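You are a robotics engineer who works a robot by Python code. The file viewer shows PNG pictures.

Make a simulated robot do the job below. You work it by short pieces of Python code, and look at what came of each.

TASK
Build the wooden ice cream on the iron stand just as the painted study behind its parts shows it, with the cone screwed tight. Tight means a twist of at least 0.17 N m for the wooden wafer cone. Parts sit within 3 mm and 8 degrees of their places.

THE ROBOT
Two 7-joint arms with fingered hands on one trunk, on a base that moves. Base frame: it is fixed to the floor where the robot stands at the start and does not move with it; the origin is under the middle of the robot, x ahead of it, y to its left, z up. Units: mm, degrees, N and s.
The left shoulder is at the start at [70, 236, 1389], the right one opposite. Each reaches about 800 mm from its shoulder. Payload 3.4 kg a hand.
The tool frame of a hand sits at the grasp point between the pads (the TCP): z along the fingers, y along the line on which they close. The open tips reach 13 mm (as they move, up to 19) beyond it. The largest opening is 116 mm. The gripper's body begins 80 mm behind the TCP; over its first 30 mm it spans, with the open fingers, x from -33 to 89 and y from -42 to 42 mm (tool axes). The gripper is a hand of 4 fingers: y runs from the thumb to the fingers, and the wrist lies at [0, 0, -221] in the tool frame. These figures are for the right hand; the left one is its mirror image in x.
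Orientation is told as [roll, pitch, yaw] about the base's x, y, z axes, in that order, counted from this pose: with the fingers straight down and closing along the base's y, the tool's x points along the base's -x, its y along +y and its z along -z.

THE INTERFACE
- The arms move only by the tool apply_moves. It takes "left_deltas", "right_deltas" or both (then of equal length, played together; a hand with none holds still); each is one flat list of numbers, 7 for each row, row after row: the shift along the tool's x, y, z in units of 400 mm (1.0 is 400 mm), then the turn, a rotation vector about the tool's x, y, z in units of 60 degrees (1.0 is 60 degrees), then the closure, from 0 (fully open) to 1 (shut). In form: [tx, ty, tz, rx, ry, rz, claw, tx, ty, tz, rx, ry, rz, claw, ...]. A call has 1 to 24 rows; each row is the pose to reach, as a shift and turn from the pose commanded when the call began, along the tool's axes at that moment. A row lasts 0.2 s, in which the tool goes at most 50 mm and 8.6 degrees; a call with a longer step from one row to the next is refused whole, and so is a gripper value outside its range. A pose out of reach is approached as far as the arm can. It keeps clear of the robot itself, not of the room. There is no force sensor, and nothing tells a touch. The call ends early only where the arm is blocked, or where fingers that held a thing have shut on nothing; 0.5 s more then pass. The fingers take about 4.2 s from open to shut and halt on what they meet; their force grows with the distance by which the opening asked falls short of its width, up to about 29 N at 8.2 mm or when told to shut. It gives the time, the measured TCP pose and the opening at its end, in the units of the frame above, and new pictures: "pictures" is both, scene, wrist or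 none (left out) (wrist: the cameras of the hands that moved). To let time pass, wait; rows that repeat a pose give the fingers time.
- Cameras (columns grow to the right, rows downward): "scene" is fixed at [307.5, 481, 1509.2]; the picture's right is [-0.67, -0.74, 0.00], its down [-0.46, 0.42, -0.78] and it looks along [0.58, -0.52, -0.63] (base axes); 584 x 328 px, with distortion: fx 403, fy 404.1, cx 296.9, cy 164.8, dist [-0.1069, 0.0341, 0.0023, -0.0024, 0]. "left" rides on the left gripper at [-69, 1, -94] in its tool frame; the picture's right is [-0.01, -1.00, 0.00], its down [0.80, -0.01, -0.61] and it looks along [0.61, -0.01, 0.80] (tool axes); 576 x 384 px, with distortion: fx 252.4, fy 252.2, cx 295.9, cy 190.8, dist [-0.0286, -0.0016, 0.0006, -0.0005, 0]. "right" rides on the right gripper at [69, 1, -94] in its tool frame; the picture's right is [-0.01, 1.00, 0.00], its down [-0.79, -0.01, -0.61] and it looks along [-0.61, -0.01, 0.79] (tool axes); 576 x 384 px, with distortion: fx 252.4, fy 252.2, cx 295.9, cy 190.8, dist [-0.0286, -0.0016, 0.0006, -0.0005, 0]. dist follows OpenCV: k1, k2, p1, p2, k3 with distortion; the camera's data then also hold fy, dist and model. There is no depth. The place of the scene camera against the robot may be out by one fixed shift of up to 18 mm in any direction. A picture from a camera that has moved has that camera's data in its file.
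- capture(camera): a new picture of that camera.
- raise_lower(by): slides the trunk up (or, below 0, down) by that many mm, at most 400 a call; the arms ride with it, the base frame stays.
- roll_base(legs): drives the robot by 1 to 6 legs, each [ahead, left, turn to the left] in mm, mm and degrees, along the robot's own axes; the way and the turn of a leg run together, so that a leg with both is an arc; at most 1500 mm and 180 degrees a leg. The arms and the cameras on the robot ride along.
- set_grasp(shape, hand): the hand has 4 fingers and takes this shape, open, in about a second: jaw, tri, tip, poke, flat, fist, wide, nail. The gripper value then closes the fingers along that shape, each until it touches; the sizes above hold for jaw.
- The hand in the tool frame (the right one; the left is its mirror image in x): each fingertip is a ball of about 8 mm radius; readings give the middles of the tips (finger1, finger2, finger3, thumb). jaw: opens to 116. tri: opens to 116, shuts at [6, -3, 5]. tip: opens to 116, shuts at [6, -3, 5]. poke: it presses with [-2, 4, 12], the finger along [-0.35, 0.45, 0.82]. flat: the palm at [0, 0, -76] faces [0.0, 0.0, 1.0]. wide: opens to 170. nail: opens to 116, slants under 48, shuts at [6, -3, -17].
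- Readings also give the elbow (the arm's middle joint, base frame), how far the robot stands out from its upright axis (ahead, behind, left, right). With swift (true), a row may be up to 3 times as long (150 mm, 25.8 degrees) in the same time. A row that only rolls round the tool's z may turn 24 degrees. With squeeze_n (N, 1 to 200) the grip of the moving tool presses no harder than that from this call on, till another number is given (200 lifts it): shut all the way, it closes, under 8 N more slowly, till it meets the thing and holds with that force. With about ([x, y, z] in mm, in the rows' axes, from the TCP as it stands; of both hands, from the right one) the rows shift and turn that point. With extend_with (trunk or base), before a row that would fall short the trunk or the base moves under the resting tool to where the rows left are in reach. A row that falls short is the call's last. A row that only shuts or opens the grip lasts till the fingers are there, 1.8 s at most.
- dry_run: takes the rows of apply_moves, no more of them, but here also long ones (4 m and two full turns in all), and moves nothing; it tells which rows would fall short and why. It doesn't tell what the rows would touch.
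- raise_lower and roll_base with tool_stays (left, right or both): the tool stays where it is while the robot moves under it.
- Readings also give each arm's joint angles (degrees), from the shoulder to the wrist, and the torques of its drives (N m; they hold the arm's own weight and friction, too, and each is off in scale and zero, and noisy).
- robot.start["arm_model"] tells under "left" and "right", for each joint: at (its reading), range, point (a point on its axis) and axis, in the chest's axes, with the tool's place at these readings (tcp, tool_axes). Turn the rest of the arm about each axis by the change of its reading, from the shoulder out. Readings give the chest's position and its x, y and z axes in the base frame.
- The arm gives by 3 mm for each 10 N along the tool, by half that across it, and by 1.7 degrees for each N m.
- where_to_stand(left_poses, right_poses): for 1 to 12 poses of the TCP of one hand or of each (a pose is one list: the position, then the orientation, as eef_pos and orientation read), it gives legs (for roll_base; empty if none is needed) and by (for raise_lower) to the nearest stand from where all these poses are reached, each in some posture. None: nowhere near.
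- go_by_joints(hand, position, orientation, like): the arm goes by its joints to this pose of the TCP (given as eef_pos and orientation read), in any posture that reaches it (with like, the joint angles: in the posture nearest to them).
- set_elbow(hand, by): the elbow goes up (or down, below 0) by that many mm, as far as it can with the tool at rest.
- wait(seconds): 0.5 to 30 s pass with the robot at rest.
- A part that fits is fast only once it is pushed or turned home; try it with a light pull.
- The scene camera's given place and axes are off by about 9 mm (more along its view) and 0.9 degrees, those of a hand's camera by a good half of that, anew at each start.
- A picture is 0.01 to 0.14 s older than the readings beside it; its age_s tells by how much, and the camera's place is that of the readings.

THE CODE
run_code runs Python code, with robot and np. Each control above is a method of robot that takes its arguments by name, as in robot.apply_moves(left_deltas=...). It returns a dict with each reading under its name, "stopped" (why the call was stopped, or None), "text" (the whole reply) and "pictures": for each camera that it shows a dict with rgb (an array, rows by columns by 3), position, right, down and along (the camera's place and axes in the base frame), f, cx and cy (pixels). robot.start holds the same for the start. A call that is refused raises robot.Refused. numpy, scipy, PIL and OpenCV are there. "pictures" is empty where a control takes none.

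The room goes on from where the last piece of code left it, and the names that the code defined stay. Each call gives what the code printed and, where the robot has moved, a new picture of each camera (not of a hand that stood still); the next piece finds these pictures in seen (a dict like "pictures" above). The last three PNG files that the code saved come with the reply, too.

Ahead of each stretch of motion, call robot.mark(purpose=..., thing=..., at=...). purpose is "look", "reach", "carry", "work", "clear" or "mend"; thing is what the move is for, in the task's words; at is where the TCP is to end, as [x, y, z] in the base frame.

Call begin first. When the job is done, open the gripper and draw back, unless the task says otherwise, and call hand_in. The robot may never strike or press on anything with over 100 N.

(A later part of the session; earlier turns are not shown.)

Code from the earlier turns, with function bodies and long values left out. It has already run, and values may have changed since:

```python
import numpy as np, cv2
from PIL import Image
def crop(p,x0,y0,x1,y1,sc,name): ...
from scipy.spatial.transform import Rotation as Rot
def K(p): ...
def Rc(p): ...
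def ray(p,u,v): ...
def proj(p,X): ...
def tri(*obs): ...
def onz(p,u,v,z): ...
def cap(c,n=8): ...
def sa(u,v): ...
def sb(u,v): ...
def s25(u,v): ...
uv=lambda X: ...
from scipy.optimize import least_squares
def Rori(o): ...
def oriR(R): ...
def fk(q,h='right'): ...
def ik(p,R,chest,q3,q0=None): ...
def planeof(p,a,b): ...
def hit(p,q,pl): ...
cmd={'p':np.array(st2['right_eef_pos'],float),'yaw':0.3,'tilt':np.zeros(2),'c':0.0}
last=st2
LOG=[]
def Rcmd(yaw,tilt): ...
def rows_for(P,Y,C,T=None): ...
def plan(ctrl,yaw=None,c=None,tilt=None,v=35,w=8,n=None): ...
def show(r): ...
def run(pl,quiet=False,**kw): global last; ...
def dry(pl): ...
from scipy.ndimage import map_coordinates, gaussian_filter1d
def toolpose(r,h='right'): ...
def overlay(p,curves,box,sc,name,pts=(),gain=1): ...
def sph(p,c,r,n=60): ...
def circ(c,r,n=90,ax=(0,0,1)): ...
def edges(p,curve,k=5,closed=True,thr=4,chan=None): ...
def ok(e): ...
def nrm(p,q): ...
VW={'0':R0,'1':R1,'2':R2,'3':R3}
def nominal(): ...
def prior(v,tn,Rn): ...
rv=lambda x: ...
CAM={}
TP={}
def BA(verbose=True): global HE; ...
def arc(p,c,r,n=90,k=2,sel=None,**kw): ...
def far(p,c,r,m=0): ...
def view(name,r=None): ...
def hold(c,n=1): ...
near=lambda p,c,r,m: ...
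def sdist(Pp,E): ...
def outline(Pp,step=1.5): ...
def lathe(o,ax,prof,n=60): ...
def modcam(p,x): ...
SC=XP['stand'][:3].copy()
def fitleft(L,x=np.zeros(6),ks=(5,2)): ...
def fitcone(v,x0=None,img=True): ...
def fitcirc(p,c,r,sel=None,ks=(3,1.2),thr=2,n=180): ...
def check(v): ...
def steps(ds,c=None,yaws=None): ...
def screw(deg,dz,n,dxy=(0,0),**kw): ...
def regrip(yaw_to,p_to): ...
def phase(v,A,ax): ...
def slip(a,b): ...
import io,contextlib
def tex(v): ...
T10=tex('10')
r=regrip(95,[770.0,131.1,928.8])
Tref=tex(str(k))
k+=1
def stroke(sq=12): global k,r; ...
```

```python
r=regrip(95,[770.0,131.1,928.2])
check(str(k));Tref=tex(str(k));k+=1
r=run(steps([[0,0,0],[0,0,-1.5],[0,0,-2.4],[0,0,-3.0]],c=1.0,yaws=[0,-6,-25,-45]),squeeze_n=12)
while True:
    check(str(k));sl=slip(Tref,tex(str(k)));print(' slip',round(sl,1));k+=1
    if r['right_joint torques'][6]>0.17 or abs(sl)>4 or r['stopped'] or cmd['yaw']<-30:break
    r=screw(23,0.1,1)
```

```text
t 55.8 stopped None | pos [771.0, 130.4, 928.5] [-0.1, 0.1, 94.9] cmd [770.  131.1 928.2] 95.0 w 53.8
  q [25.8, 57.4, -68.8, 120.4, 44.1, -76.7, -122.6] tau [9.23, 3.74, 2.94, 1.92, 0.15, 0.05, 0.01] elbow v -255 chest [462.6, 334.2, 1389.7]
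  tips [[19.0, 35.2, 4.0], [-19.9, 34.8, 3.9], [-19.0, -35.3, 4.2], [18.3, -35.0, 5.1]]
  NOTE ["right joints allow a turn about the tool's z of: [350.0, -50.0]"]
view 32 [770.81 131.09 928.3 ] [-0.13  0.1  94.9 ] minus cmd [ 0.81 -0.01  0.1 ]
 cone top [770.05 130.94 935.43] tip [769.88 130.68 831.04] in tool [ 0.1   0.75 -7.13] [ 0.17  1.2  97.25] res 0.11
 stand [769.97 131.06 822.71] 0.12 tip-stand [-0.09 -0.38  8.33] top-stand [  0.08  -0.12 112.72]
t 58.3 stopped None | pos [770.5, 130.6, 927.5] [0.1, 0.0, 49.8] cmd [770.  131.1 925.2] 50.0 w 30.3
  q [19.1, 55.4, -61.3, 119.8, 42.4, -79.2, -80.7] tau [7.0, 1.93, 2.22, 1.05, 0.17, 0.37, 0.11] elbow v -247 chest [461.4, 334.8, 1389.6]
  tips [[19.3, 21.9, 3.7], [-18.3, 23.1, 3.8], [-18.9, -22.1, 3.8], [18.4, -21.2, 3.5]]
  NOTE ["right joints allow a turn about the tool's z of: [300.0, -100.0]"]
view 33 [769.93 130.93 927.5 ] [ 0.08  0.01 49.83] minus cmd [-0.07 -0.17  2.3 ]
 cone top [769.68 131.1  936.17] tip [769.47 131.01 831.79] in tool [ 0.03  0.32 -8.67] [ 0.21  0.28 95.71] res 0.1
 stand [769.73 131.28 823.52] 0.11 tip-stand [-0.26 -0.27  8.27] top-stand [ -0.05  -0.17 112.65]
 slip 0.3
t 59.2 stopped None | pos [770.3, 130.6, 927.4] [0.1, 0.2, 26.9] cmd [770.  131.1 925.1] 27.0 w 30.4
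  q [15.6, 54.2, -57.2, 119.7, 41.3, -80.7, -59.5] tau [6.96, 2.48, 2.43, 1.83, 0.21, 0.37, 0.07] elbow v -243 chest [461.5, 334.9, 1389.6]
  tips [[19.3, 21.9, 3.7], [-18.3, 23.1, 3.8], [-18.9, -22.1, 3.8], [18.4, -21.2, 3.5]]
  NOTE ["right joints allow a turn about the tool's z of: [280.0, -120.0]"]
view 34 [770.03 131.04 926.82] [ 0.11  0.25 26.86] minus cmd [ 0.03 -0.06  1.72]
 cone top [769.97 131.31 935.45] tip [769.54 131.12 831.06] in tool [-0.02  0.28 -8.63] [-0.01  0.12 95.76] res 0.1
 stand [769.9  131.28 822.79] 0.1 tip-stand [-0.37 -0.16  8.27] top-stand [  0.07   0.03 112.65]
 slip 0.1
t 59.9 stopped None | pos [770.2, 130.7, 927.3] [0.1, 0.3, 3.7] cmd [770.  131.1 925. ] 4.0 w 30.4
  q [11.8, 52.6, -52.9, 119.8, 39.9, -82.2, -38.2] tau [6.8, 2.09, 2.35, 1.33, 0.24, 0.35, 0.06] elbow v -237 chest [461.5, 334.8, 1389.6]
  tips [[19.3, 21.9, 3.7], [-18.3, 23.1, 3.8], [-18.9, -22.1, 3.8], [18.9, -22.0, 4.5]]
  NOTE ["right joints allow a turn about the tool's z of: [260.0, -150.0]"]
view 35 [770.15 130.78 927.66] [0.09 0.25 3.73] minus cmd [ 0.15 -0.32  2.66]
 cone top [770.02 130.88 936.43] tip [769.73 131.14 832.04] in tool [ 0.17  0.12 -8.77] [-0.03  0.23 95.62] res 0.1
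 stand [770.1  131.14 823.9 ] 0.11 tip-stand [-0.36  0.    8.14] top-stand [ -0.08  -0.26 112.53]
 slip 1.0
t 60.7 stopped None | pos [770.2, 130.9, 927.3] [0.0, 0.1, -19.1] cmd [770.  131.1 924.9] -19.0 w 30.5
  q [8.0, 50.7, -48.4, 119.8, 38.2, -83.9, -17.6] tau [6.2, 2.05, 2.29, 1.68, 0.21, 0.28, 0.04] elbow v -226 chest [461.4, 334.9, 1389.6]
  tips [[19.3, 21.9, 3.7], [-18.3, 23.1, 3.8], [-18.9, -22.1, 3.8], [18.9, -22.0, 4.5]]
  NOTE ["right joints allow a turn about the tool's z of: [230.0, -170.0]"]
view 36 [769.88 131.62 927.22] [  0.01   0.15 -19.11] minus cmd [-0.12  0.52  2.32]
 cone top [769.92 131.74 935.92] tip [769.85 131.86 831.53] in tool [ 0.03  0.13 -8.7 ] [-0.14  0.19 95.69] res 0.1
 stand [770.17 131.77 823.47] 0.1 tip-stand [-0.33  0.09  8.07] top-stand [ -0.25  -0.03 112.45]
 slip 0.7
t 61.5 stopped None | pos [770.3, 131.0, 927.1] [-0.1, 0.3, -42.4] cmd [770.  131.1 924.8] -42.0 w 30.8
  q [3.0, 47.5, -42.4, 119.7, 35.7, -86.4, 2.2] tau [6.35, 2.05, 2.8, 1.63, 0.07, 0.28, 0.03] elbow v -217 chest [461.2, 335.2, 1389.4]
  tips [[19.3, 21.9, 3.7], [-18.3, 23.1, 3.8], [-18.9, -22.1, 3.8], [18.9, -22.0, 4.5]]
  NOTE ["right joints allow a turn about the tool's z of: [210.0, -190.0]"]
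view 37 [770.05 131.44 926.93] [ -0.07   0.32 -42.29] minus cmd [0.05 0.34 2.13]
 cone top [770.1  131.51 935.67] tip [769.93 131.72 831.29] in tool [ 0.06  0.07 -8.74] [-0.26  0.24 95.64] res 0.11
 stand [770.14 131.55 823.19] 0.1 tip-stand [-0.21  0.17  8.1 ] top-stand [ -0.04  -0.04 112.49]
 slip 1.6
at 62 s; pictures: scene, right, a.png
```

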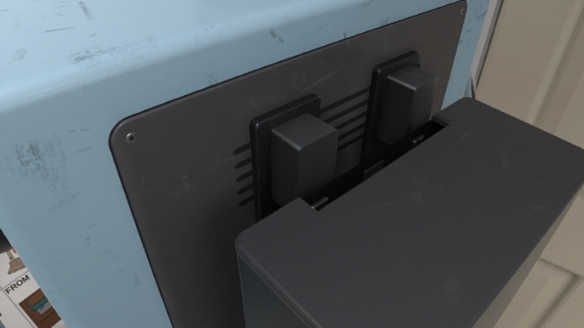

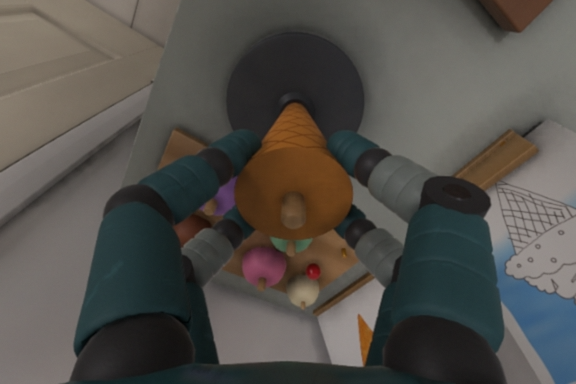

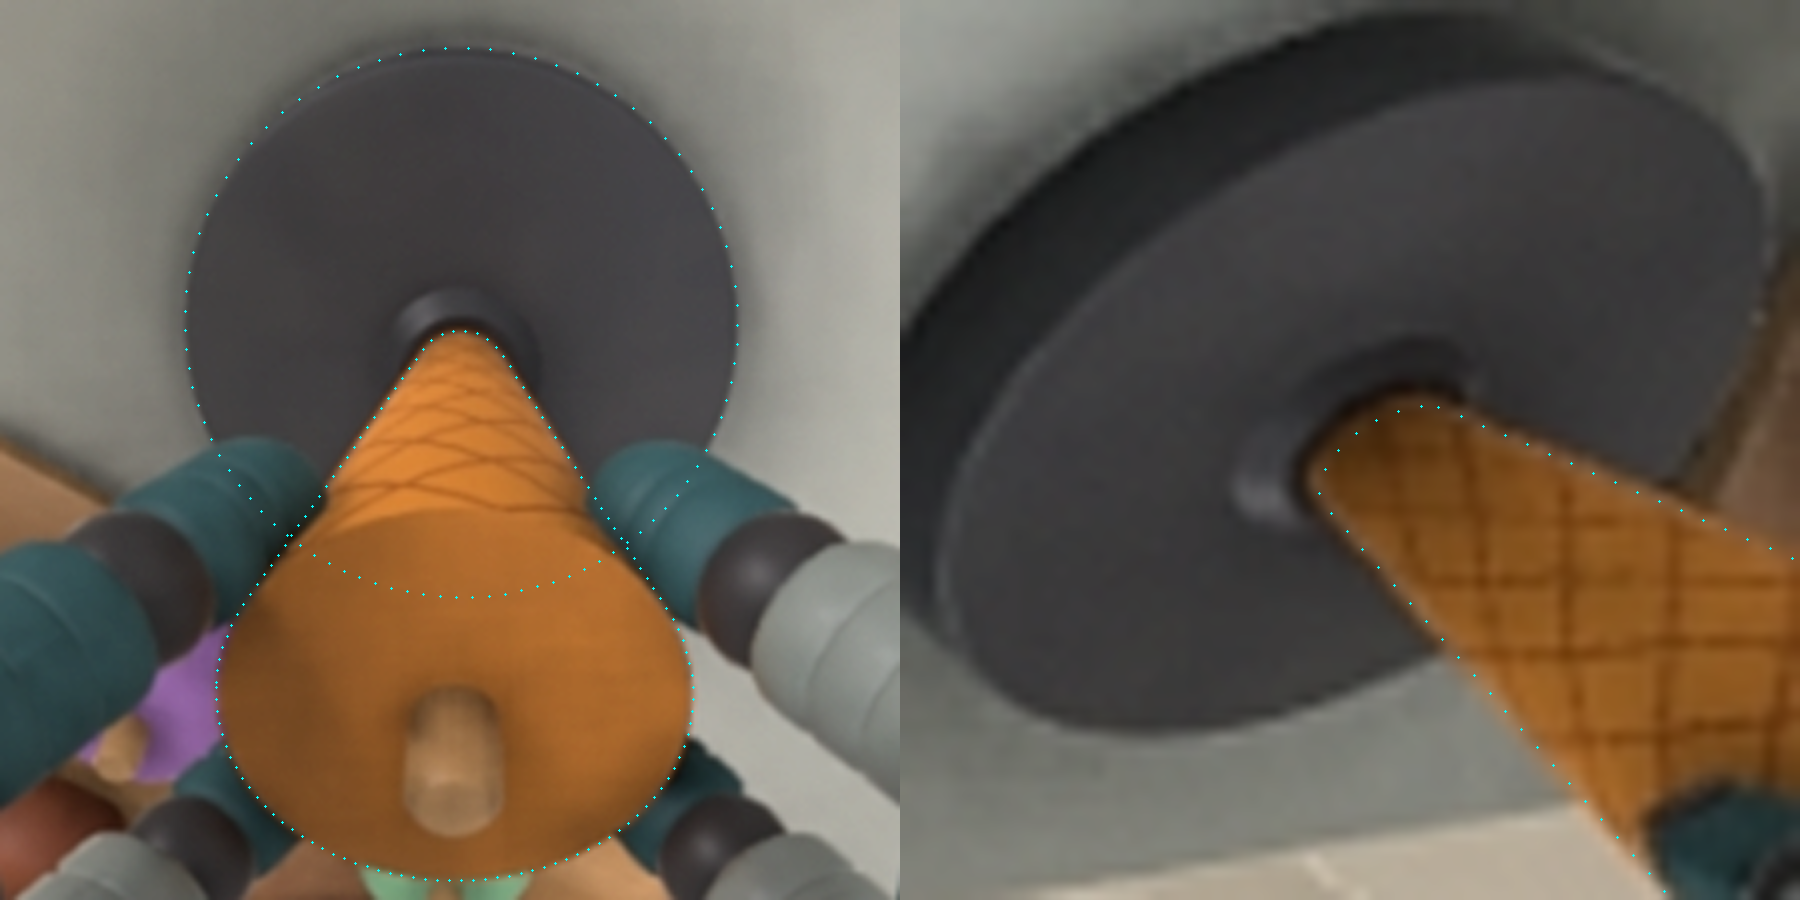

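```python
while True:
    r=screw(47.5,0.13,2)
    check(str(k));sl=slip(Tref,tex(str(k)));print(' slip',round(sl,1));k+=1
    if r['right_joint torques'][6]>0.17 or abs(sl)>4 or r['stopped'] or cmd['yaw']<-200:break
```

```text
t 62.7 stopped None | pos [770.5, 131.1, 927.0] [-0.1, -0.1, -89.8] cmd [770.   131.1  924.67] -89.5 w 31.1
  q [-5.1, 39.7, -32.3, 119.7, 29.3, -91.3, 42.4] tau [5.39, 2.88, 2.24, 1.44, 0.03, 0.21, 0.02] elbow v -186 chest [461.3, 335.2, 1389.4]
  tips [[19.3, 21.9, 3.7], [-18.3, 23.1, 3.8], [-18.1, -21.9, 3.3], [18.9, -22.0, 4.5]]
  NOTE ["right joints allow a turn about the tool's z of: [160.0, -240.0]"]
view 38 [770.26 131.37 926.98] [ -0.13  -0.09 -89.81] minus cmd [0.26 0.27 2.31]
 cone top [770.1  131.01 935.65] tip [770.23 131.62 831.27] in tool [-0.38 -0.19 -8.67] [ 0.41  0.19 95.71] res 0.18
 stand [770.2  131.37 823.26] 0.1 tip-stand [0.03 0.25 8.01] top-stand [ -0.1   -0.36 112.39]
 slip 1.1
t 63.7 stopped None | pos [770.5, 131.0, 927.0] [0.0, 0.1, -137.1] cmd [770.   131.1  924.54] -137.0 w 30.9
  q [-12.4, 28.2, -21.9, 120.0, 20.5, -96.1, 78.9] tau [4.83, 0.59, 1.47, 3.3, 0.16, 0.09, 0.08] elbow v -141 chest [462.4, 335.6, 1389.8]
  tips [[19.3, 21.9, 3.7], [-18.3, 23.1, 3.8], [-18.7, -22.0, 4.5], [18.9, -22.0, 4.5]]
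  NOTE ["right joints allow a turn about the tool's z of: [110.0, -290.0]"]
view 39 [769.56 131.22 927.1 ] [  -0.04    0.02 -137.04] minus cmd [-0.44  0.12  2.56]
 cone top [769.58 131.08 935.73] tip [769.87 131.21 831.35] in tool [-0.08  0.11 -8.63] [ 0.18  0.27 95.76] res 0.1
 stand [769.66 131.03 823.63] 0.1 tip-stand [0.21 0.18 7.72] top-stand [ -0.08   0.04 112.1 ]
 slip 0.6
t 64.8 stopped None | pos [771.8, 131.4, 926.9] [0.1, -0.3, 175.2] cmd [770.   131.1  924.41] -184.5 w 30.9
  q [-17.1, 13.0, -12.5, 119.6, 8.6, -100.1, 112.3] tau [2.57, -0.97, 0.47, 2.49, 0.25, -0.12, 0.04] elbow v -70 chest [462.3, 336.0, 1389.8]
  tips [[19.3, 21.9, 3.7], [-18.3, 23.1, 3.8], [-18.7, -22.0, 4.5], [19.5, -21.6, 4.6]]
  NOTE ["right joints allow a turn about the tool's z of: [70.0, -330.0]"]
view 40 [771.11 131.75 927.3 ] [  0.12  -0.31 175.25] minus cmd [1.11 0.65 2.89]
 cone top [771.02 131.4  936.11] tip [771.27 131.02 831.73] in tool [-0.11  0.38 -8.82] [ 0.74  0.52 95.57] res 0.1
 stand [770.98 131.06 824.4 ] 0.09 tip-stand [ 0.28 -0.04  7.33] top-stand [  0.04   0.33 111.71]
 slip 0.8
t 65.8 stopped None | pos [771.9, 131.1, 926.7] [0.2, 0.0, 127.8] cmd [770.   131.1  924.28] -232.0 w 30.8
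  q [-19.5, -2.0, -4.8, 119.9, -3.4, -100.5, 145.6] tau [2.04, -2.4, -0.37, 2.45, 0.22, 0.04, 0.06] elbow v 2 chest [461.8, 335.4, 1388.2]
  tips [[19.3, 21.9, 3.7], [-18.3, 23.1, 3.8], [-18.7, -22.0, 4.5], [19.5, -21.6, 4.6]]
  NOTE ["right joints allow a turn about the tool's z of: [20.0, -360.0]"]
view 41 [771.   131.24 926.48] [  0.13  -0.02 127.81] minus cmd [1.   0.14 2.2 ]
 cone top [770.71 130.97 935.48] tip [770.77 130.58 831.09] in tool [ 0.04  0.42 -9.  ] [ 0.42  0.37 95.39] res 0.11
 stand [770.52 130.82 823.66] 0.1 tip-stand [ 0.25 -0.25  7.43] top-stand [  0.19   0.15 111.82]
 slip 1.0
at 66 s; pictures: scene, right, a.png
```

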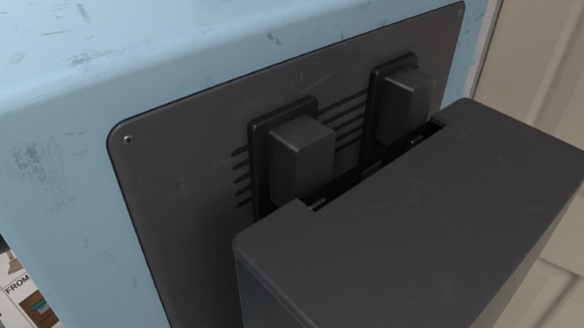

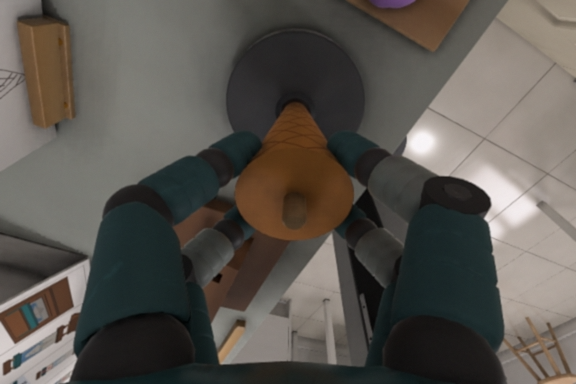

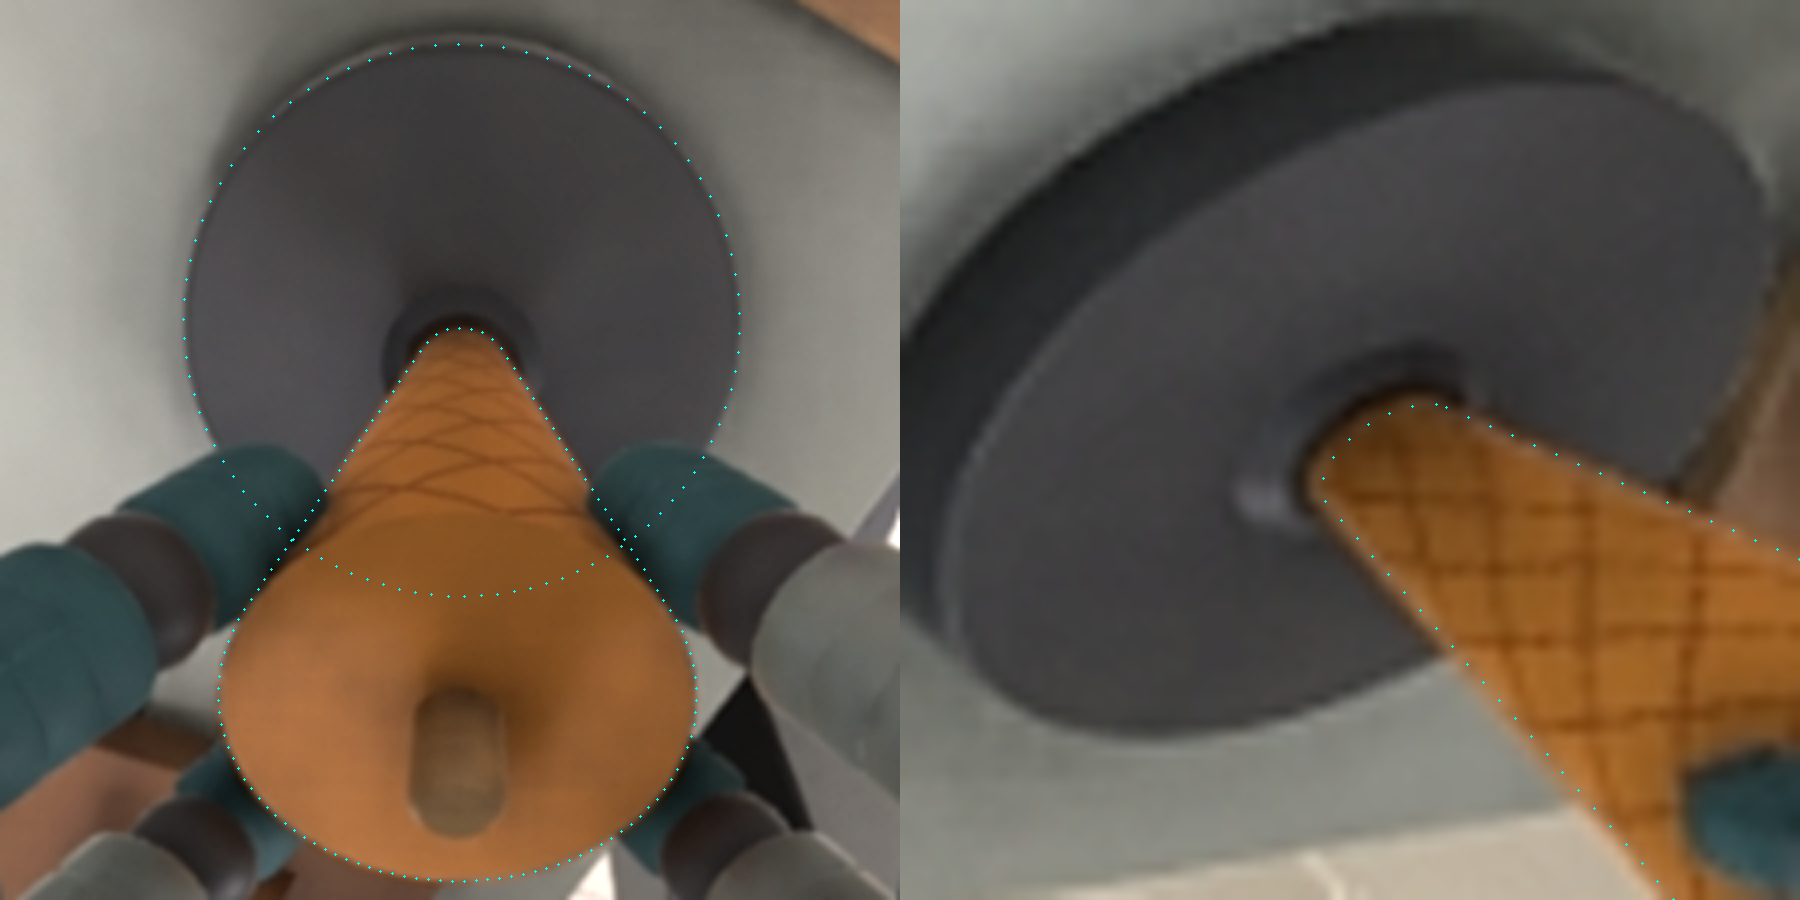

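```python
r=regrip(95,[769.8,131.1,927.3])
check(str(k));Tref=tex(str(k));k+=1
r=run(steps([[0,0,0],[0,0,-1.5],[0,0,-2.4],[0,0,-3.0]],c=1.0,yaws=[0,-10,-33,-56]),squeeze_n=12)
while True:
    check(str(k));sl=slip(Tref,tex(str(k)));print(' slip',round(sl,1));k+=1
    if r['right_joint torques'][6]>0.16 or abs(sl)>4 or r['stopped'] or cmd['yaw']<-200:break
    r=screw(46,0.13,2)
```

```text
t 70.4 stopped None | pos [771.1, 132.6, 928.0] [0.3, 0.1, 95.1] cmd [769.8 131.1 927.3] 95.0 w 53.8
  q [26.3, 57.2, -69.2, 120.1, 44.5, -77.0, -122.9] tau [8.76, 3.34, 2.92, 1.38, 0.2, 0.09, -0.06] elbow v -258 chest [461.9, 335.4, 1389.1]
  tips [[18.5, 35.3, 3.8], [-19.7, 35.5, 4.0], [-19.3, -34.6, 4.0], [19.3, -34.2, 3.9]]
  NOTE ["right joints allow a turn about the tool's z of: [350.0, -50.0]"]
view 42 [770.74 132.13 928.23] [ 0.34  0.13 95.11] minus cmd [0.94 1.03 0.93]
 cone top [770.55 131.6  935.03] tip [770.26 131.55 830.65] in tool [ 0.52  0.28 -6.8 ] [ 0.31 -0.05 97.58] res 0.12
 stand [770.37 131.89 823.09] 0.11 tip-stand [-0.11 -0.34  7.56] top-stand [  0.18  -0.28 111.94]
t 72.8 stopped None | pos [769.8, 131.0, 926.7] [0.1, 0.2, 38.6] cmd [769.8 131.1 924.3] 39.0 w 32.1
  q [17.7, 54.9, -59.6, 119.7, 41.9, -79.8, -70.2] tau [6.63, 3.61, 2.38, 0.74, 0.09, -0.04, 0.1] elbow v -244 chest [462.1, 336.4, 1388.0]
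  tips [[19.0, 22.6, 4.0], [-18.7, 22.5, 4.2], [-18.6, -21.8, 4.3], [18.8, -22.4, 3.8]]
  NOTE ["right joints allow a turn about the tool's z of: [290.0, -110.0]"]
view 43 [770.03 131.74 926.62] [ 0.08  0.23 38.6 ] minus cmd [0.23 0.64 2.32]
 cone top [769.78 131.8  934.8 ] tip [769.42 131.8  830.41] in tool [ 0.19  0.21 -8.17] [ 0.05  0.3  96.21] res 0.1
 stand [769.73 131.94 823.15] 0.12 tip-stand [-0.31 -0.14  7.26] top-stand [  0.05  -0.14 111.64]
 slip 1.0
t 73.8 stopped None | pos [771.4, 131.1, 926.0] [-0.2, 0.3, -6.4] cmd [769.8  131.1  924.17] -7.0 w 31.5
  q [10.5, 51.8, -51.4, 119.5, 39.1, -82.9, -28.9] tau [6.69, 3.38, 2.36, 0.65, 0.05, 0.05, 0.64] elbow v -231 chest [462.0, 336.5, 1388.0]
  tips [[18.2, 21.7, 4.1], [-19.3, 21.6, 4.2], [-18.6, -21.8, 4.3], [18.8, -22.4, 3.8]]
  NOTE ["right joints allow a turn about the tool's z of: [250.0, -160.0]"]
view 44 [770.72 130.96 925.85] [-0.15  0.27 -6.41] minus cmd [ 0.92 -0.14  1.68]
 cone top [770.37 131.06 934.88] tip [770.1  131.13 830.5 ] in tool [ 0.4   0.04 -9.03] [ 0.19  0.35 95.36] res 0.11
 stand [770.41 131.08 823.25] 0.1 tip-stand [-0.31  0.05  7.25] top-stand [ -0.04  -0.02 111.64]
 slip -2.9
at 74 s; pictures: scene, right, a.png
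```

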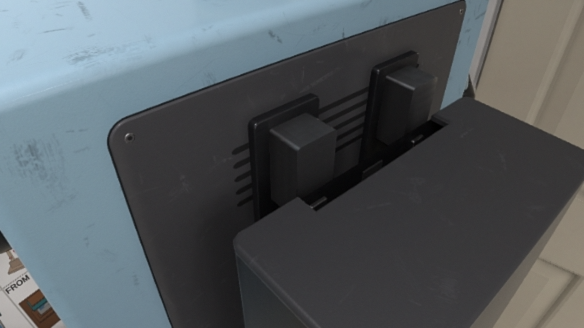

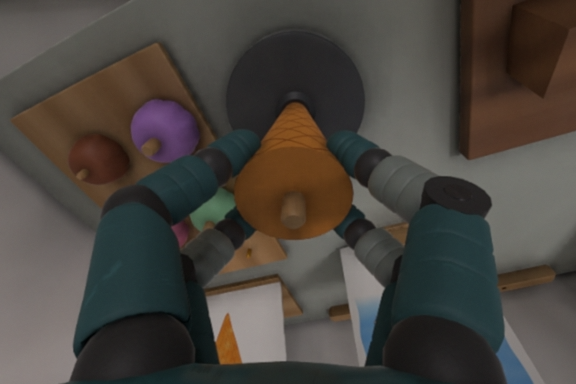

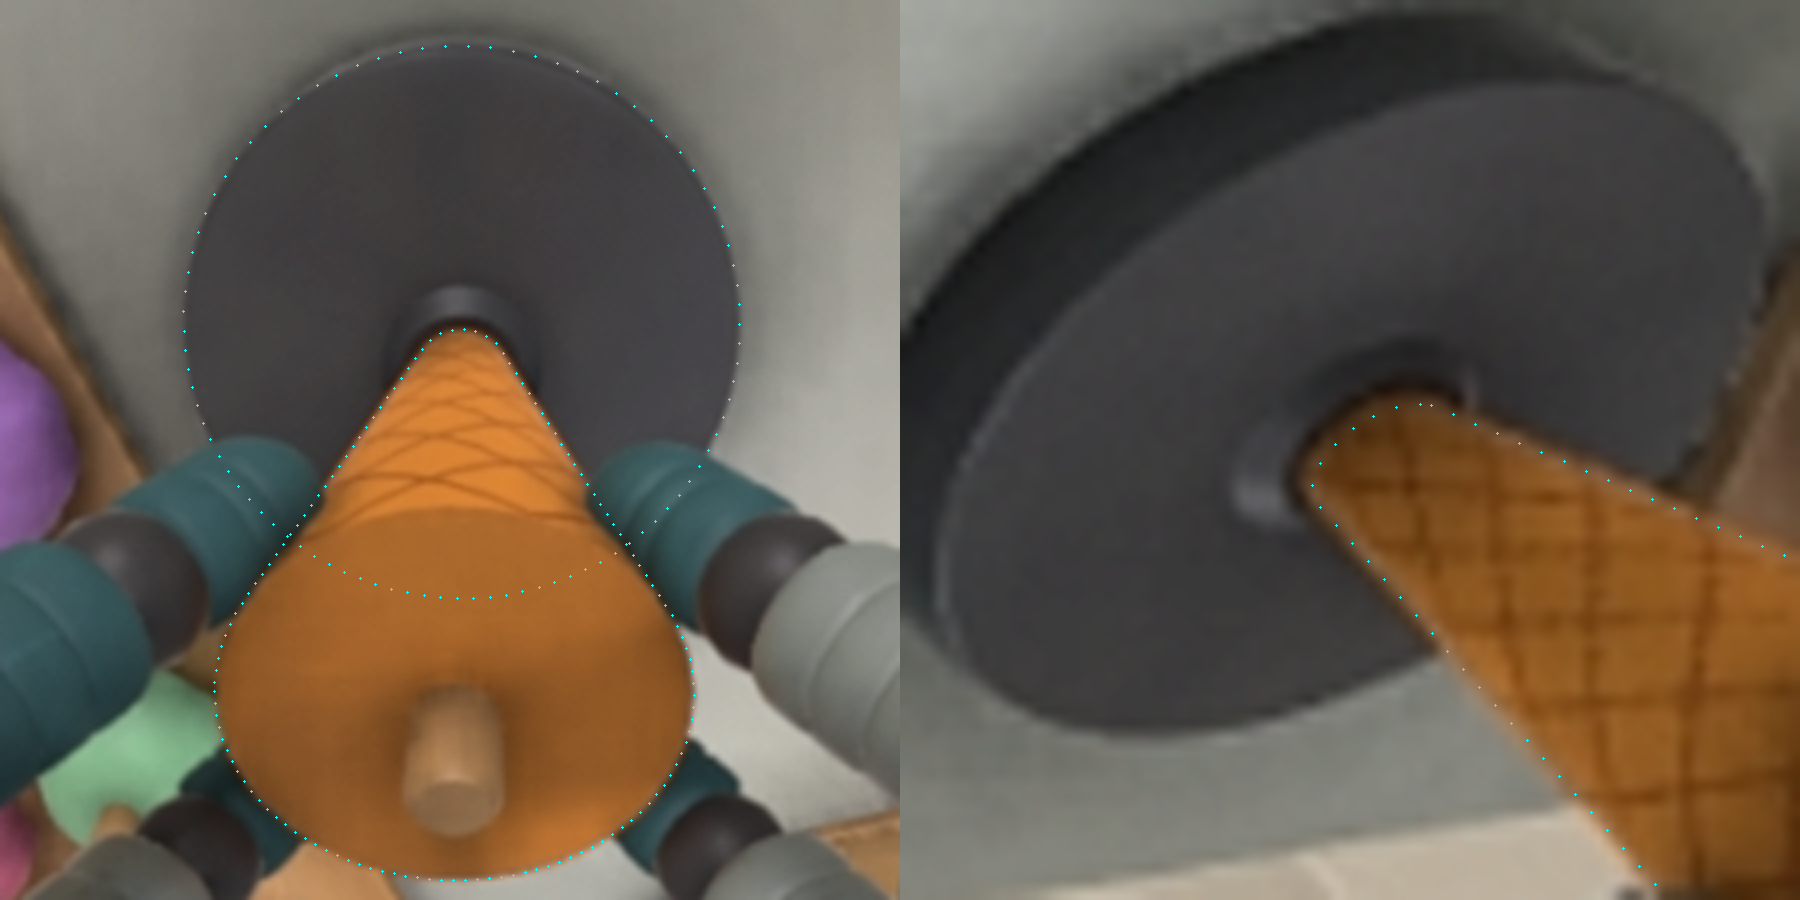

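```python
cs={}
for v in VW:
    if int(v)>=6: cs[v]=fitcirc(CAM[v],SC,54.68,sel=lambda X,q:q[:,1]<126,n=90)[0]
SCm=np.mean(list(cs.values()),0);print(SCm,np.std(list(cs.values()),0))
CC={v:(modcam(CAM[v],np.r_[(SCm-cs[v])*.8,0,0,0]) if v in cs else CAM[v]) for v in VW}
O={'pink':[895.6,-38.5],'purple':[778,17.5],'brown':[797,-57],'cherry':[950.5,1]}
def tiles(c,vs,half=36,curves=None,pts=None,size=300,cols=6,name='a.png',gain=1.4):
    ims=[]
    for v in vs:
        p=CC[v];q=proj(p,c)[0];dep=(np.array(c)-p['position'])@p['along'];h=int(half*252/dep*1.15)
        pp=dict(p);pp['rgb']=np.pad(p['rgb'],((200,200),(200,200),(0,0)))
        x0,y0=int(q[0])-h+200,int(q[1])-h+200
        im=overlay(pp,[a+200 for a in curves(v)] if curves else [],(x0,y0,x0+2*h,y0+2*h),size/(2*h),None,pts=[a+200 for a in pts(v)] if pts else [],gain=gain)
        im=cv2.resize(im,(size,size));cv2.putText(im,v,(5,20),0,.7,(255,255,255),2);ims.append(im)
    while len(ims)%cols:ims.append(ims[0]*0)
    im=np.vstack([np.hstack(ims[i:i+cols]) for i in range(0,len(ims),cols)])
    if name:Image.fromarray(im).save(name)
    return im
VS={'pink':['1','2','11','13','37','34'],'purple':['1','11','14','44','22','35'],'brown':['1','11','14','44','22','35'],'cherry':['1','3','4','13','37','21']}
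Image.fromarray(np.vstack([tiles([*O[n],826 if n!='cherry' else 816],VS[n],half=36 if n!='cherry' else 16,name=None) for n in O])).save('a.png')
```

```text
[770.14 131.36 823.29] [0.48 0.37 0.45]
at 74 s; pictures: a.png
```

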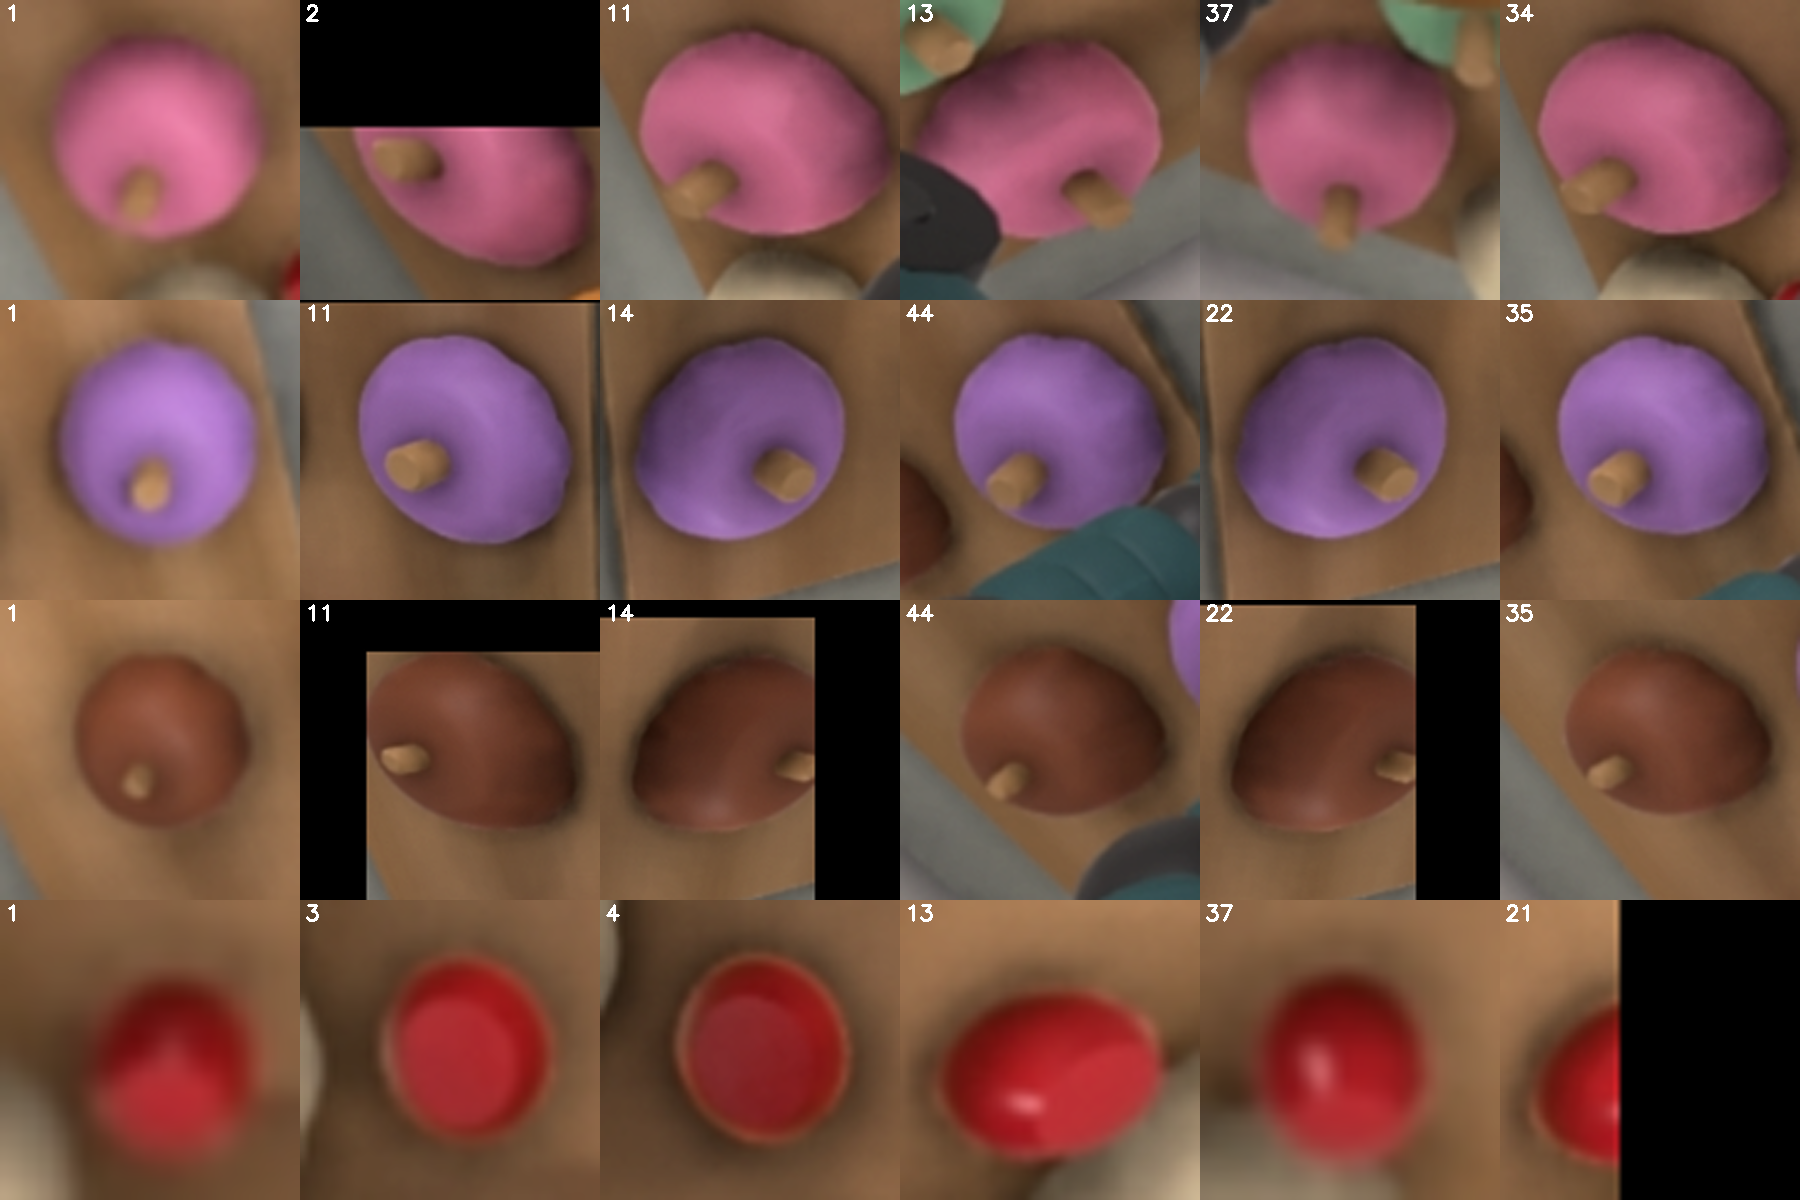

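```python
CH={'pink':lambda a:np.clip((a[...,2]-a[...,1])/(a[...,0]+5)*400,-50,50),
    'purple':lambda a:np.clip((a[...,2]-a[...,1])/(a[...,0]+5)*200,-40,70),
    'brown':lambda a:np.clip((a[...,0]-a[...,1])/(a[...,0]+3)*400,100,180),
    'cherry':lambda a:np.clip((a[...,0]-a[...,1])/(a[...,0]+3)*200,55,150)}
TH={'pink':5,'purple':15,'brown':145,'cherry':105}
def blob(p,n,c):
    g=CH[n](p['rgb'].astype(float)).astype(np.float32);G=cv2.resize(g,None,fx=4,fy=4,interpolation=cv2.INTER_LINEAR)
    m=(G>TH[n]).astype(np.uint8)
    if n in('pink','purple'): m&=(cv2.resize((p['rgb'][...,0].astype(np.float32)/(p['rgb'][...,1]+1.)).astype(np.float32),None,fx=4,fy=4)>1.17).astype(np.uint8)
    cn,_=cv2.findContours(m,cv2.RETR_EXTERNAL,cv2.CHAIN_APPROX_NONE);q=(proj(p,c)[0]+.5)*4
    cn=[a for a in cn if len(a)>60];a=max(cn,key=lambda a:cv2.pointPolygonTest(a,(float(q[0]),float(q[1])),True))[:,0]
    e=(a[::5]+.5)/4-.5
    return e[(e[:,0]>2)&(e[:,0]<573)&(e[:,1]>2)]
FR=np.array([0,.12,.25,.4,.55,.7,.85,1.])
PRO={};BASE={};EB={}
for n,(r0,H) in {'pink':(27,30),'purple':(26,32),'brown':(22,30),'cherry':(10,16)}.items():
    vs=[v for v in VS[n] if v!='21']+(['0'] )
    EB[n]={v:blob(CC[v],n,[*O[n],807+H*.4]) for v in vs}
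    def f(x):
        pr=list(zip(FR*x[3],x[4:]));X=lathe(x[:3],(0,0,1),pr,36)
        return np.concatenate([sdist(proj(CC[v],X),e) for v,e in EB[n].items()]+[np.diff(x[4:],3)*.7,[(x[2]-807)*1]])
    so=least_squares(f,np.r_[O[n],807,H,r0*np.array([.85,.97,1,.98,.93,.85,.7,.5])],loss='cauchy',f_scale=.5,max_nfev=60)
    PRO[n]=list(zip(FR*so.x[3],so.x[4:]));BASE[n]=so.x[:3];print(n,so.x,np.median(abs(so.fun)))
Image.fromarray(np.vstack([tiles([*O[n],826 if n!='cherry' else 816],list(EB[n])[-6:],half=36 if n!='cherry' else 16,name=None,curves=lambda v:[outline(proj(CC[v],lathe(BASE[n],(0,0,1),PRO[n])))]+([proj(CC[v],circ([*BASE[n][:2],849],4,20))] if n!='cherry' else [])) for n in O])).save('a.png')
```

```text
pink [894.58 -38.7  806.07  40.26  21.6   27.86  28.34  27.7   25.82  22.46
  13.51  -0.91] 0.4903298228847106
purple [777.67  17.84 807.03  36.01  22.73  26.9   27.    26.35  24.68  21.84
  15.94   7.06] 0.3467292740871102
brown [796.5  -57.46 804.58  31.24  18.57  22.18  23.47  22.58  21.38  19.87
  17.7   11.1 ] 0.5607747147530802
cherry [947.61   1.64 811.84  16.56   7.59   8.18   8.62   9.01   9.31   9.25
   7.11   2.91] 0.31222354340373926
at 74 s; pictures: a.png
```

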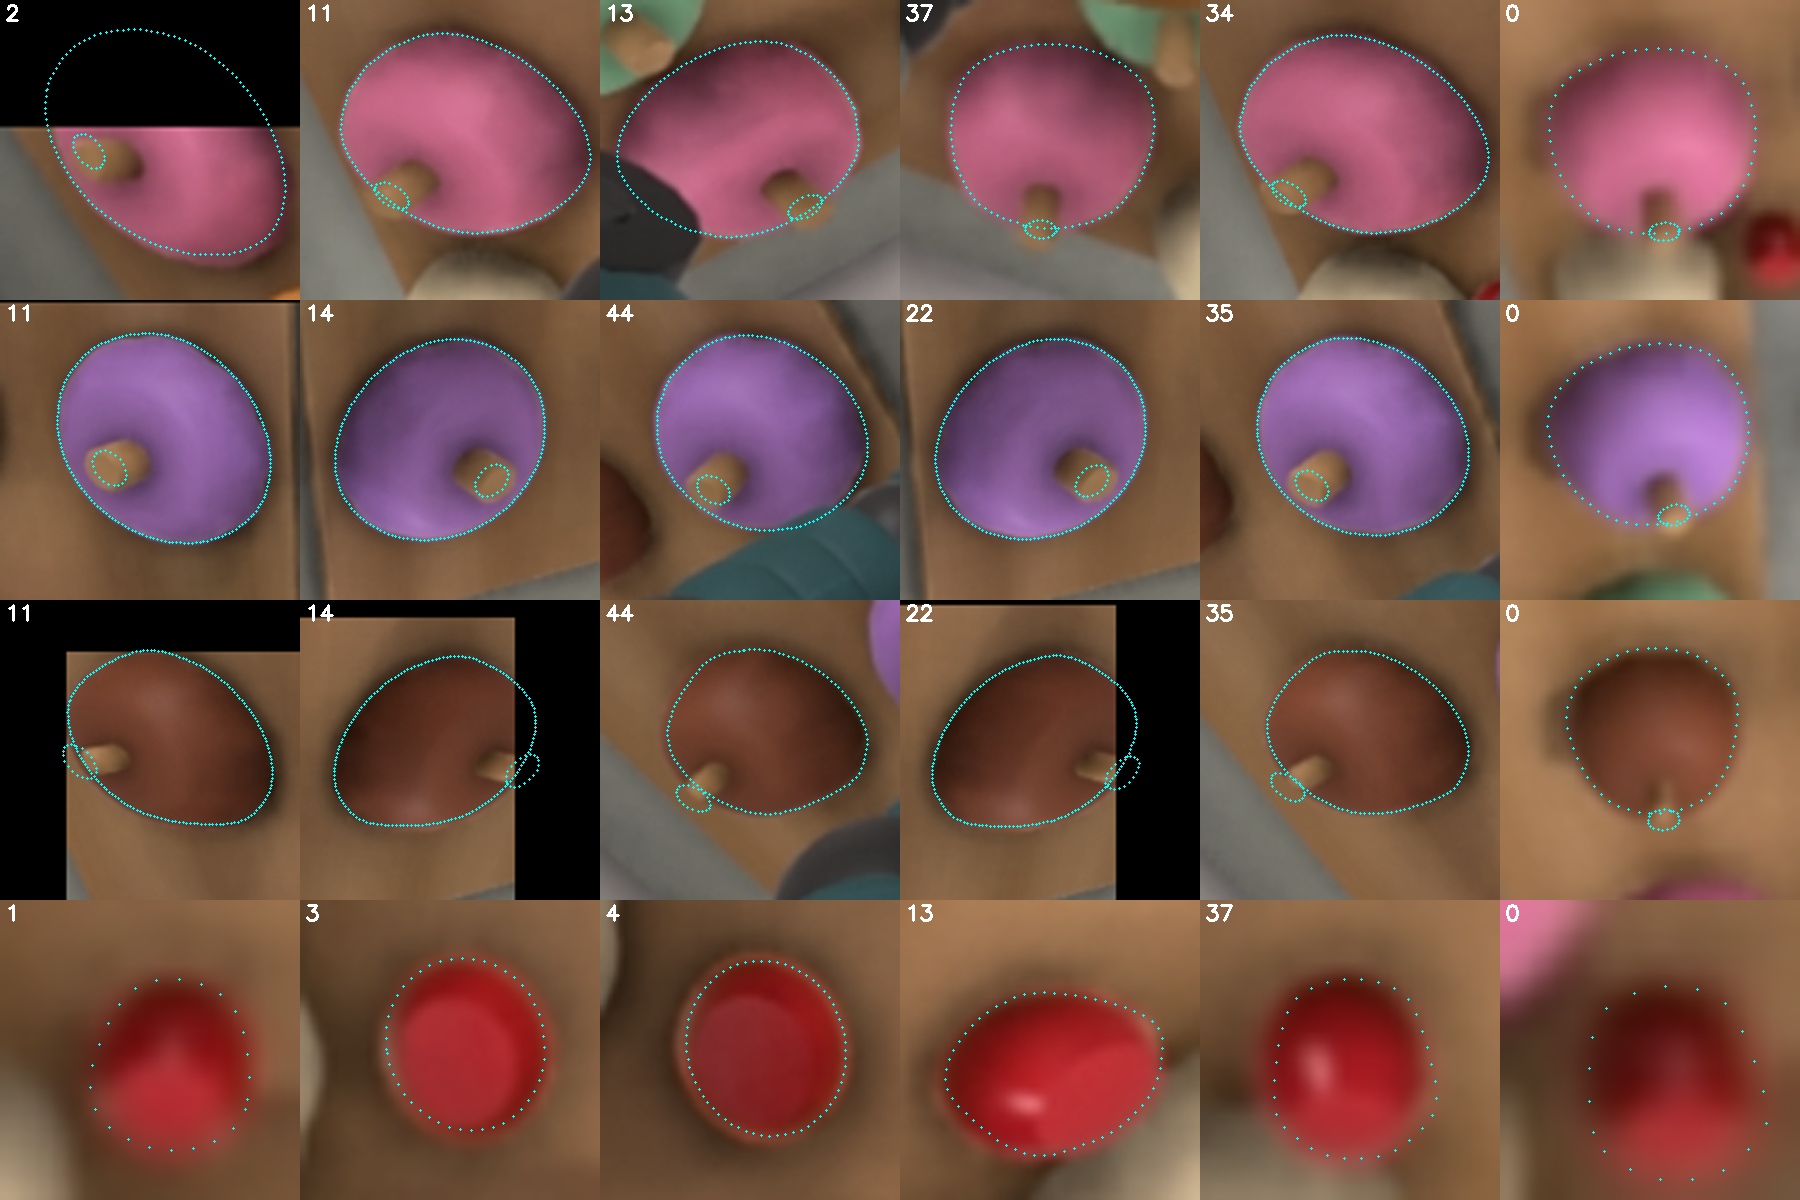

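```python
print(last['stands out'],last['right_elbow'],last['robot x, y, heading'])
CHEST=np.array([462.2,335.2,1389.])
def jac(q):
    a,b,_=fk(q);J=[]
    for i in range(7):
        d=np.array(q,float);d[i]+=.01;a2,b2,_=fk(d);J.append(np.r_[a2-a,200*Rot.from_matrix(b2@b.T).as_rotvec()]/.01)
    return np.array(J).T,a,b
def sim(q,p0,y0,P,Y,sub=2):
    q=np.array(q,float);out=[];pp,yy=np.array(p0),y0
    for p,y in zip(P,Y):
        for j in range(1,sub+2):
            x=min(1,j/sub);J,a,b=jac(q)
            q+=np.linalg.pinv(J)@np.r_[pp+(p-pp)*x-CHEST-a,200*Rot.from_matrix(Rori([0,0,yy+(y-yy)*x])@b.T).as_rotvec()]
        pp,yy=p,y;out.append((q.copy(),uv(fk(q)[2][3]+CHEST)))
    return out
for i,j in ((0,1),(2,3),(7,8),(8,9),(12,13)):
    (c0,r0),(c1,r1)=LOG[i],LOG[j];e=np.arange(1,16)/15
    o=sim(r0['right_joint angles'],c0['p'],c0['yaw'],[c0['p']+x*(c1['p']-c0['p']) for x in e],c0['yaw']+e*(c1['yaw']-c0['yaw']))
    print(o[-1][0],r1['right_joint angles'],min(a[1][1] for a in o))
def pred(pl):
    o=sim(last['right_joint angles'],cmd['p'],cmd['yaw'],pl[0],pl[1]);print('elbow v',[int(a[1][1]) for a in o],'q end',o[-1][0].round());return o
pl=plan([[770,131,1000],[770,131,1010],[894.5,-39,990],[894.3,-39,880]],yaw=-40);o=pred(pl);print(pl[0])
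```

```text
[543.0, 263.0, 505.0, 511.0] [583.0, -98.5, 1205.3] [458.7, 336.3, 0.4]
[  28.15   32.35  -37.8    73.36   41.92  -82.52 -124.76] [27.5, 33.4, -37.6, 75.1, 42.4, -82.9, -124.0] -194.16759968179366
[  12.4    53.82  -49.34  125.     42.74  -87.58 -148.84] [11.3, 54.2, -48.3, 125.7, 42.6, -87.4, -148.7] -242.35140299728823
[ -4.98  38.97 -32.03 119.35  29.11 -91.63 -73.09] [-5.7, 39.3, -31.3, 120.6, 29.0, -92.1, -72.5] -231.74989281569538
[-15.32  18.16 -15.77 119.23  12.74 -99.04 -14.53] [-16.2, 18.2, -15.3, 120.6, 12.5, -99.2, -14.5] -178.65939533053015
[  27.23   56.94  -69.96  119.63   44.92  -76.67 -132.89] [26.8, 57.7, -69.7, 120.9, 44.5, -77.0, -132.1] -255.8823837084349
elbow v [-234, -240, -250, -257, -261, -261, -259, -253, -244, -236, -232] q end [ 19.  48. -38.  78.  52. -72. -35.]
[[769.86 131.04 935.54]
 [771.11 129.38 959.25]
 [783.11 113.06 985.04]
 [803.02  85.89 989.71]
 [823.05  58.53 985.06]
 [842.42  32.06 975.23]
 [860.73   7.03 960.73]
 [877.11 -15.38 940.75]
 [889.48 -32.34 913.89]
 [893.81 -38.3  891.33]
 [894.3  -39.   880.  ]]
at 74 s; pictures: none, as the robot has not moved
```

```python
def simall(q3):
    sv=dict(cmd);q,e,el=ik(cmd['p'],Rori([0,0,cmd['yaw']]),CHEST,q3);print('q3',q3,'elbow',uv(el))
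    for n,yw,zt in (('pink',-40,950),('purple',13,982),('brown',13,1014),('cherry',30,1043)):
        b=BASE[n];z0=cmd['p'][2]
        for ctrl in ([[770,131,z0+70],[770,131,z0+75],[b[0],b[1],z0+50],[b[0],b[1],822]],[[b[0],b[1],zt+20],[b[0],b[1],zt+60],[770,131,zt+60],[770,131,zt]]):
            pl=plan(ctrl,yaw=yw,v=45);o=sim(q,cmd['p'],cmd['yaw'],pl[0],pl[1],1);q=o[-1][0];cmd.update(p=pl[0][-1],yaw=yw)
            print('  ',n,int(min(a[1][1] for a in o)),int(min(a[0][5] for a in o)),int(max(a[0][3] for a in o)),end=';')
    print();cmd.update(sv)
for q3 in (-51,-35,-25,-18): simall(q3)
print('wall',[uv(onz(CC['1'],*s25(322,190),801.3))],[uv(onz(CC['0'],*s25(*q),0)) for q in[(680,150),(665,112),(630,0)]])
```

```text
q3 -51 elbow [ 540.97 -231.45 1205.3 ]
   pink -257 -88 125;   pink -260 -90 124;   purple -271 -93 129;   purple -288 -91 132;   brown -290 -94 133;   brown -298 -96 135;   cherry -262 -100 135;   cherry -267 -100 135;
q3 -35 elbow [ 510.62 -192.74 1171.25]
   pink -215 -97 125;   pink -216 -100 124;   purple -233 -103 129;   purple -265 -98 132;   brown -270 -102 133;   brown -290 -100 135;   cherry -247 -105 135;   cherry -255 -105 135;
q3 -25 elbow [ 491.07 -150.36 1147.61]
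   pink -172 -103 125;   pink -175 -107 124;   purple -188 -109 129;   purple -225 -104 132;   brown -233 -108 133;   brown -251 -105 135;   cherry -229 -110 135;   cherry -239 -110 135;
q3 -18 elbow [ 480.01 -107.71 1132.4 ]
   pink -137 -108 125;   pink -140 -111 124;   purple -151 -112 129;   purple -181 -111 132;   brown -190 -114 133;   brown -209 -113 135;   cherry -198 -118 135;   cherry -213 -117 135;
wall [array([ 672.51, -346.14,  801.3 ])] [array([ 569.  , -355.55,   -0.  ]), array([ 509.28, -362.67,    0.  ]), array([ 354.94, -367.99,    0.  ])]
at 74 s; pictures: none, as the robot has not moved
```

```python
robot.mark(purpose="clear",thing="wooden wafer cone",at=[770,131,975])
r=run(hold(0.47))
r=robot.set_elbow(hand='right',by=-64);last=r;show(r)
check(str(k));print(slip(Tref,tex(str(k))));k+=1
```

```text
t 75.0 stopped None | pos [769.9, 131.4, 924.1] [-0.2, 0.2, -7.1] cmd [769.8  131.1  924.17] -7.0 w 60.3
  q [10.3, 51.8, -51.3, 119.6, 38.9, -82.9, -28.2] tau [7.92, 3.06, 2.46, 1.89, 0.2, 0.02, -0.02] elbow v -233 chest [462.6, 336.1, 1388.0]
  tips [[19.7, 38.8, 3.9], [-18.6, 38.6, 5.1], [-19.3, -39.5, 4.1], [19.1, -37.3, 3.8]]
  NOTE ["right joints allow a turn about the tool's z of: [250.0, -160.0]"]
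t 76.2 stopped None | pos [771.9, 133.2, 924.8] [-0.1, 0.3, -7.0] cmd [769.8  131.1  924.17] -7.0 w 60.7
  q [-11.1, 30.1, -23.5, 119.5, 22.3, -95.5, -49.4] tau [5.13, 1.5, 1.64, 2.97, 0.21, -0.03, -0.06] elbow v -143 chest [461.5, 336.6, 1387.5]
  tips [[19.7, 38.8, 3.9], [-18.6, 38.6, 5.1], [-19.3, -39.5, 4.1], [19.1, -37.3, 3.8]]
view 45 [770.87 131.87 924.97] [-0.02  0.31 -7.03] minus cmd [1.07 0.77 0.8 ]
 cone top [770.41 131.85 934.53] tip [770.08 131.71 830.14] in tool [ 0.51 -0.08 -9.55] [ 0.25 -0.22 94.83] res 0.12
 stand [770.51 131.71 822.8 ] 0.1 tip-stand [-0.43  0.01  7.34] top-stand [ -0.1    0.15 111.72]
-1.1401957
at 76 s; pictures: scene, right, a.png
```

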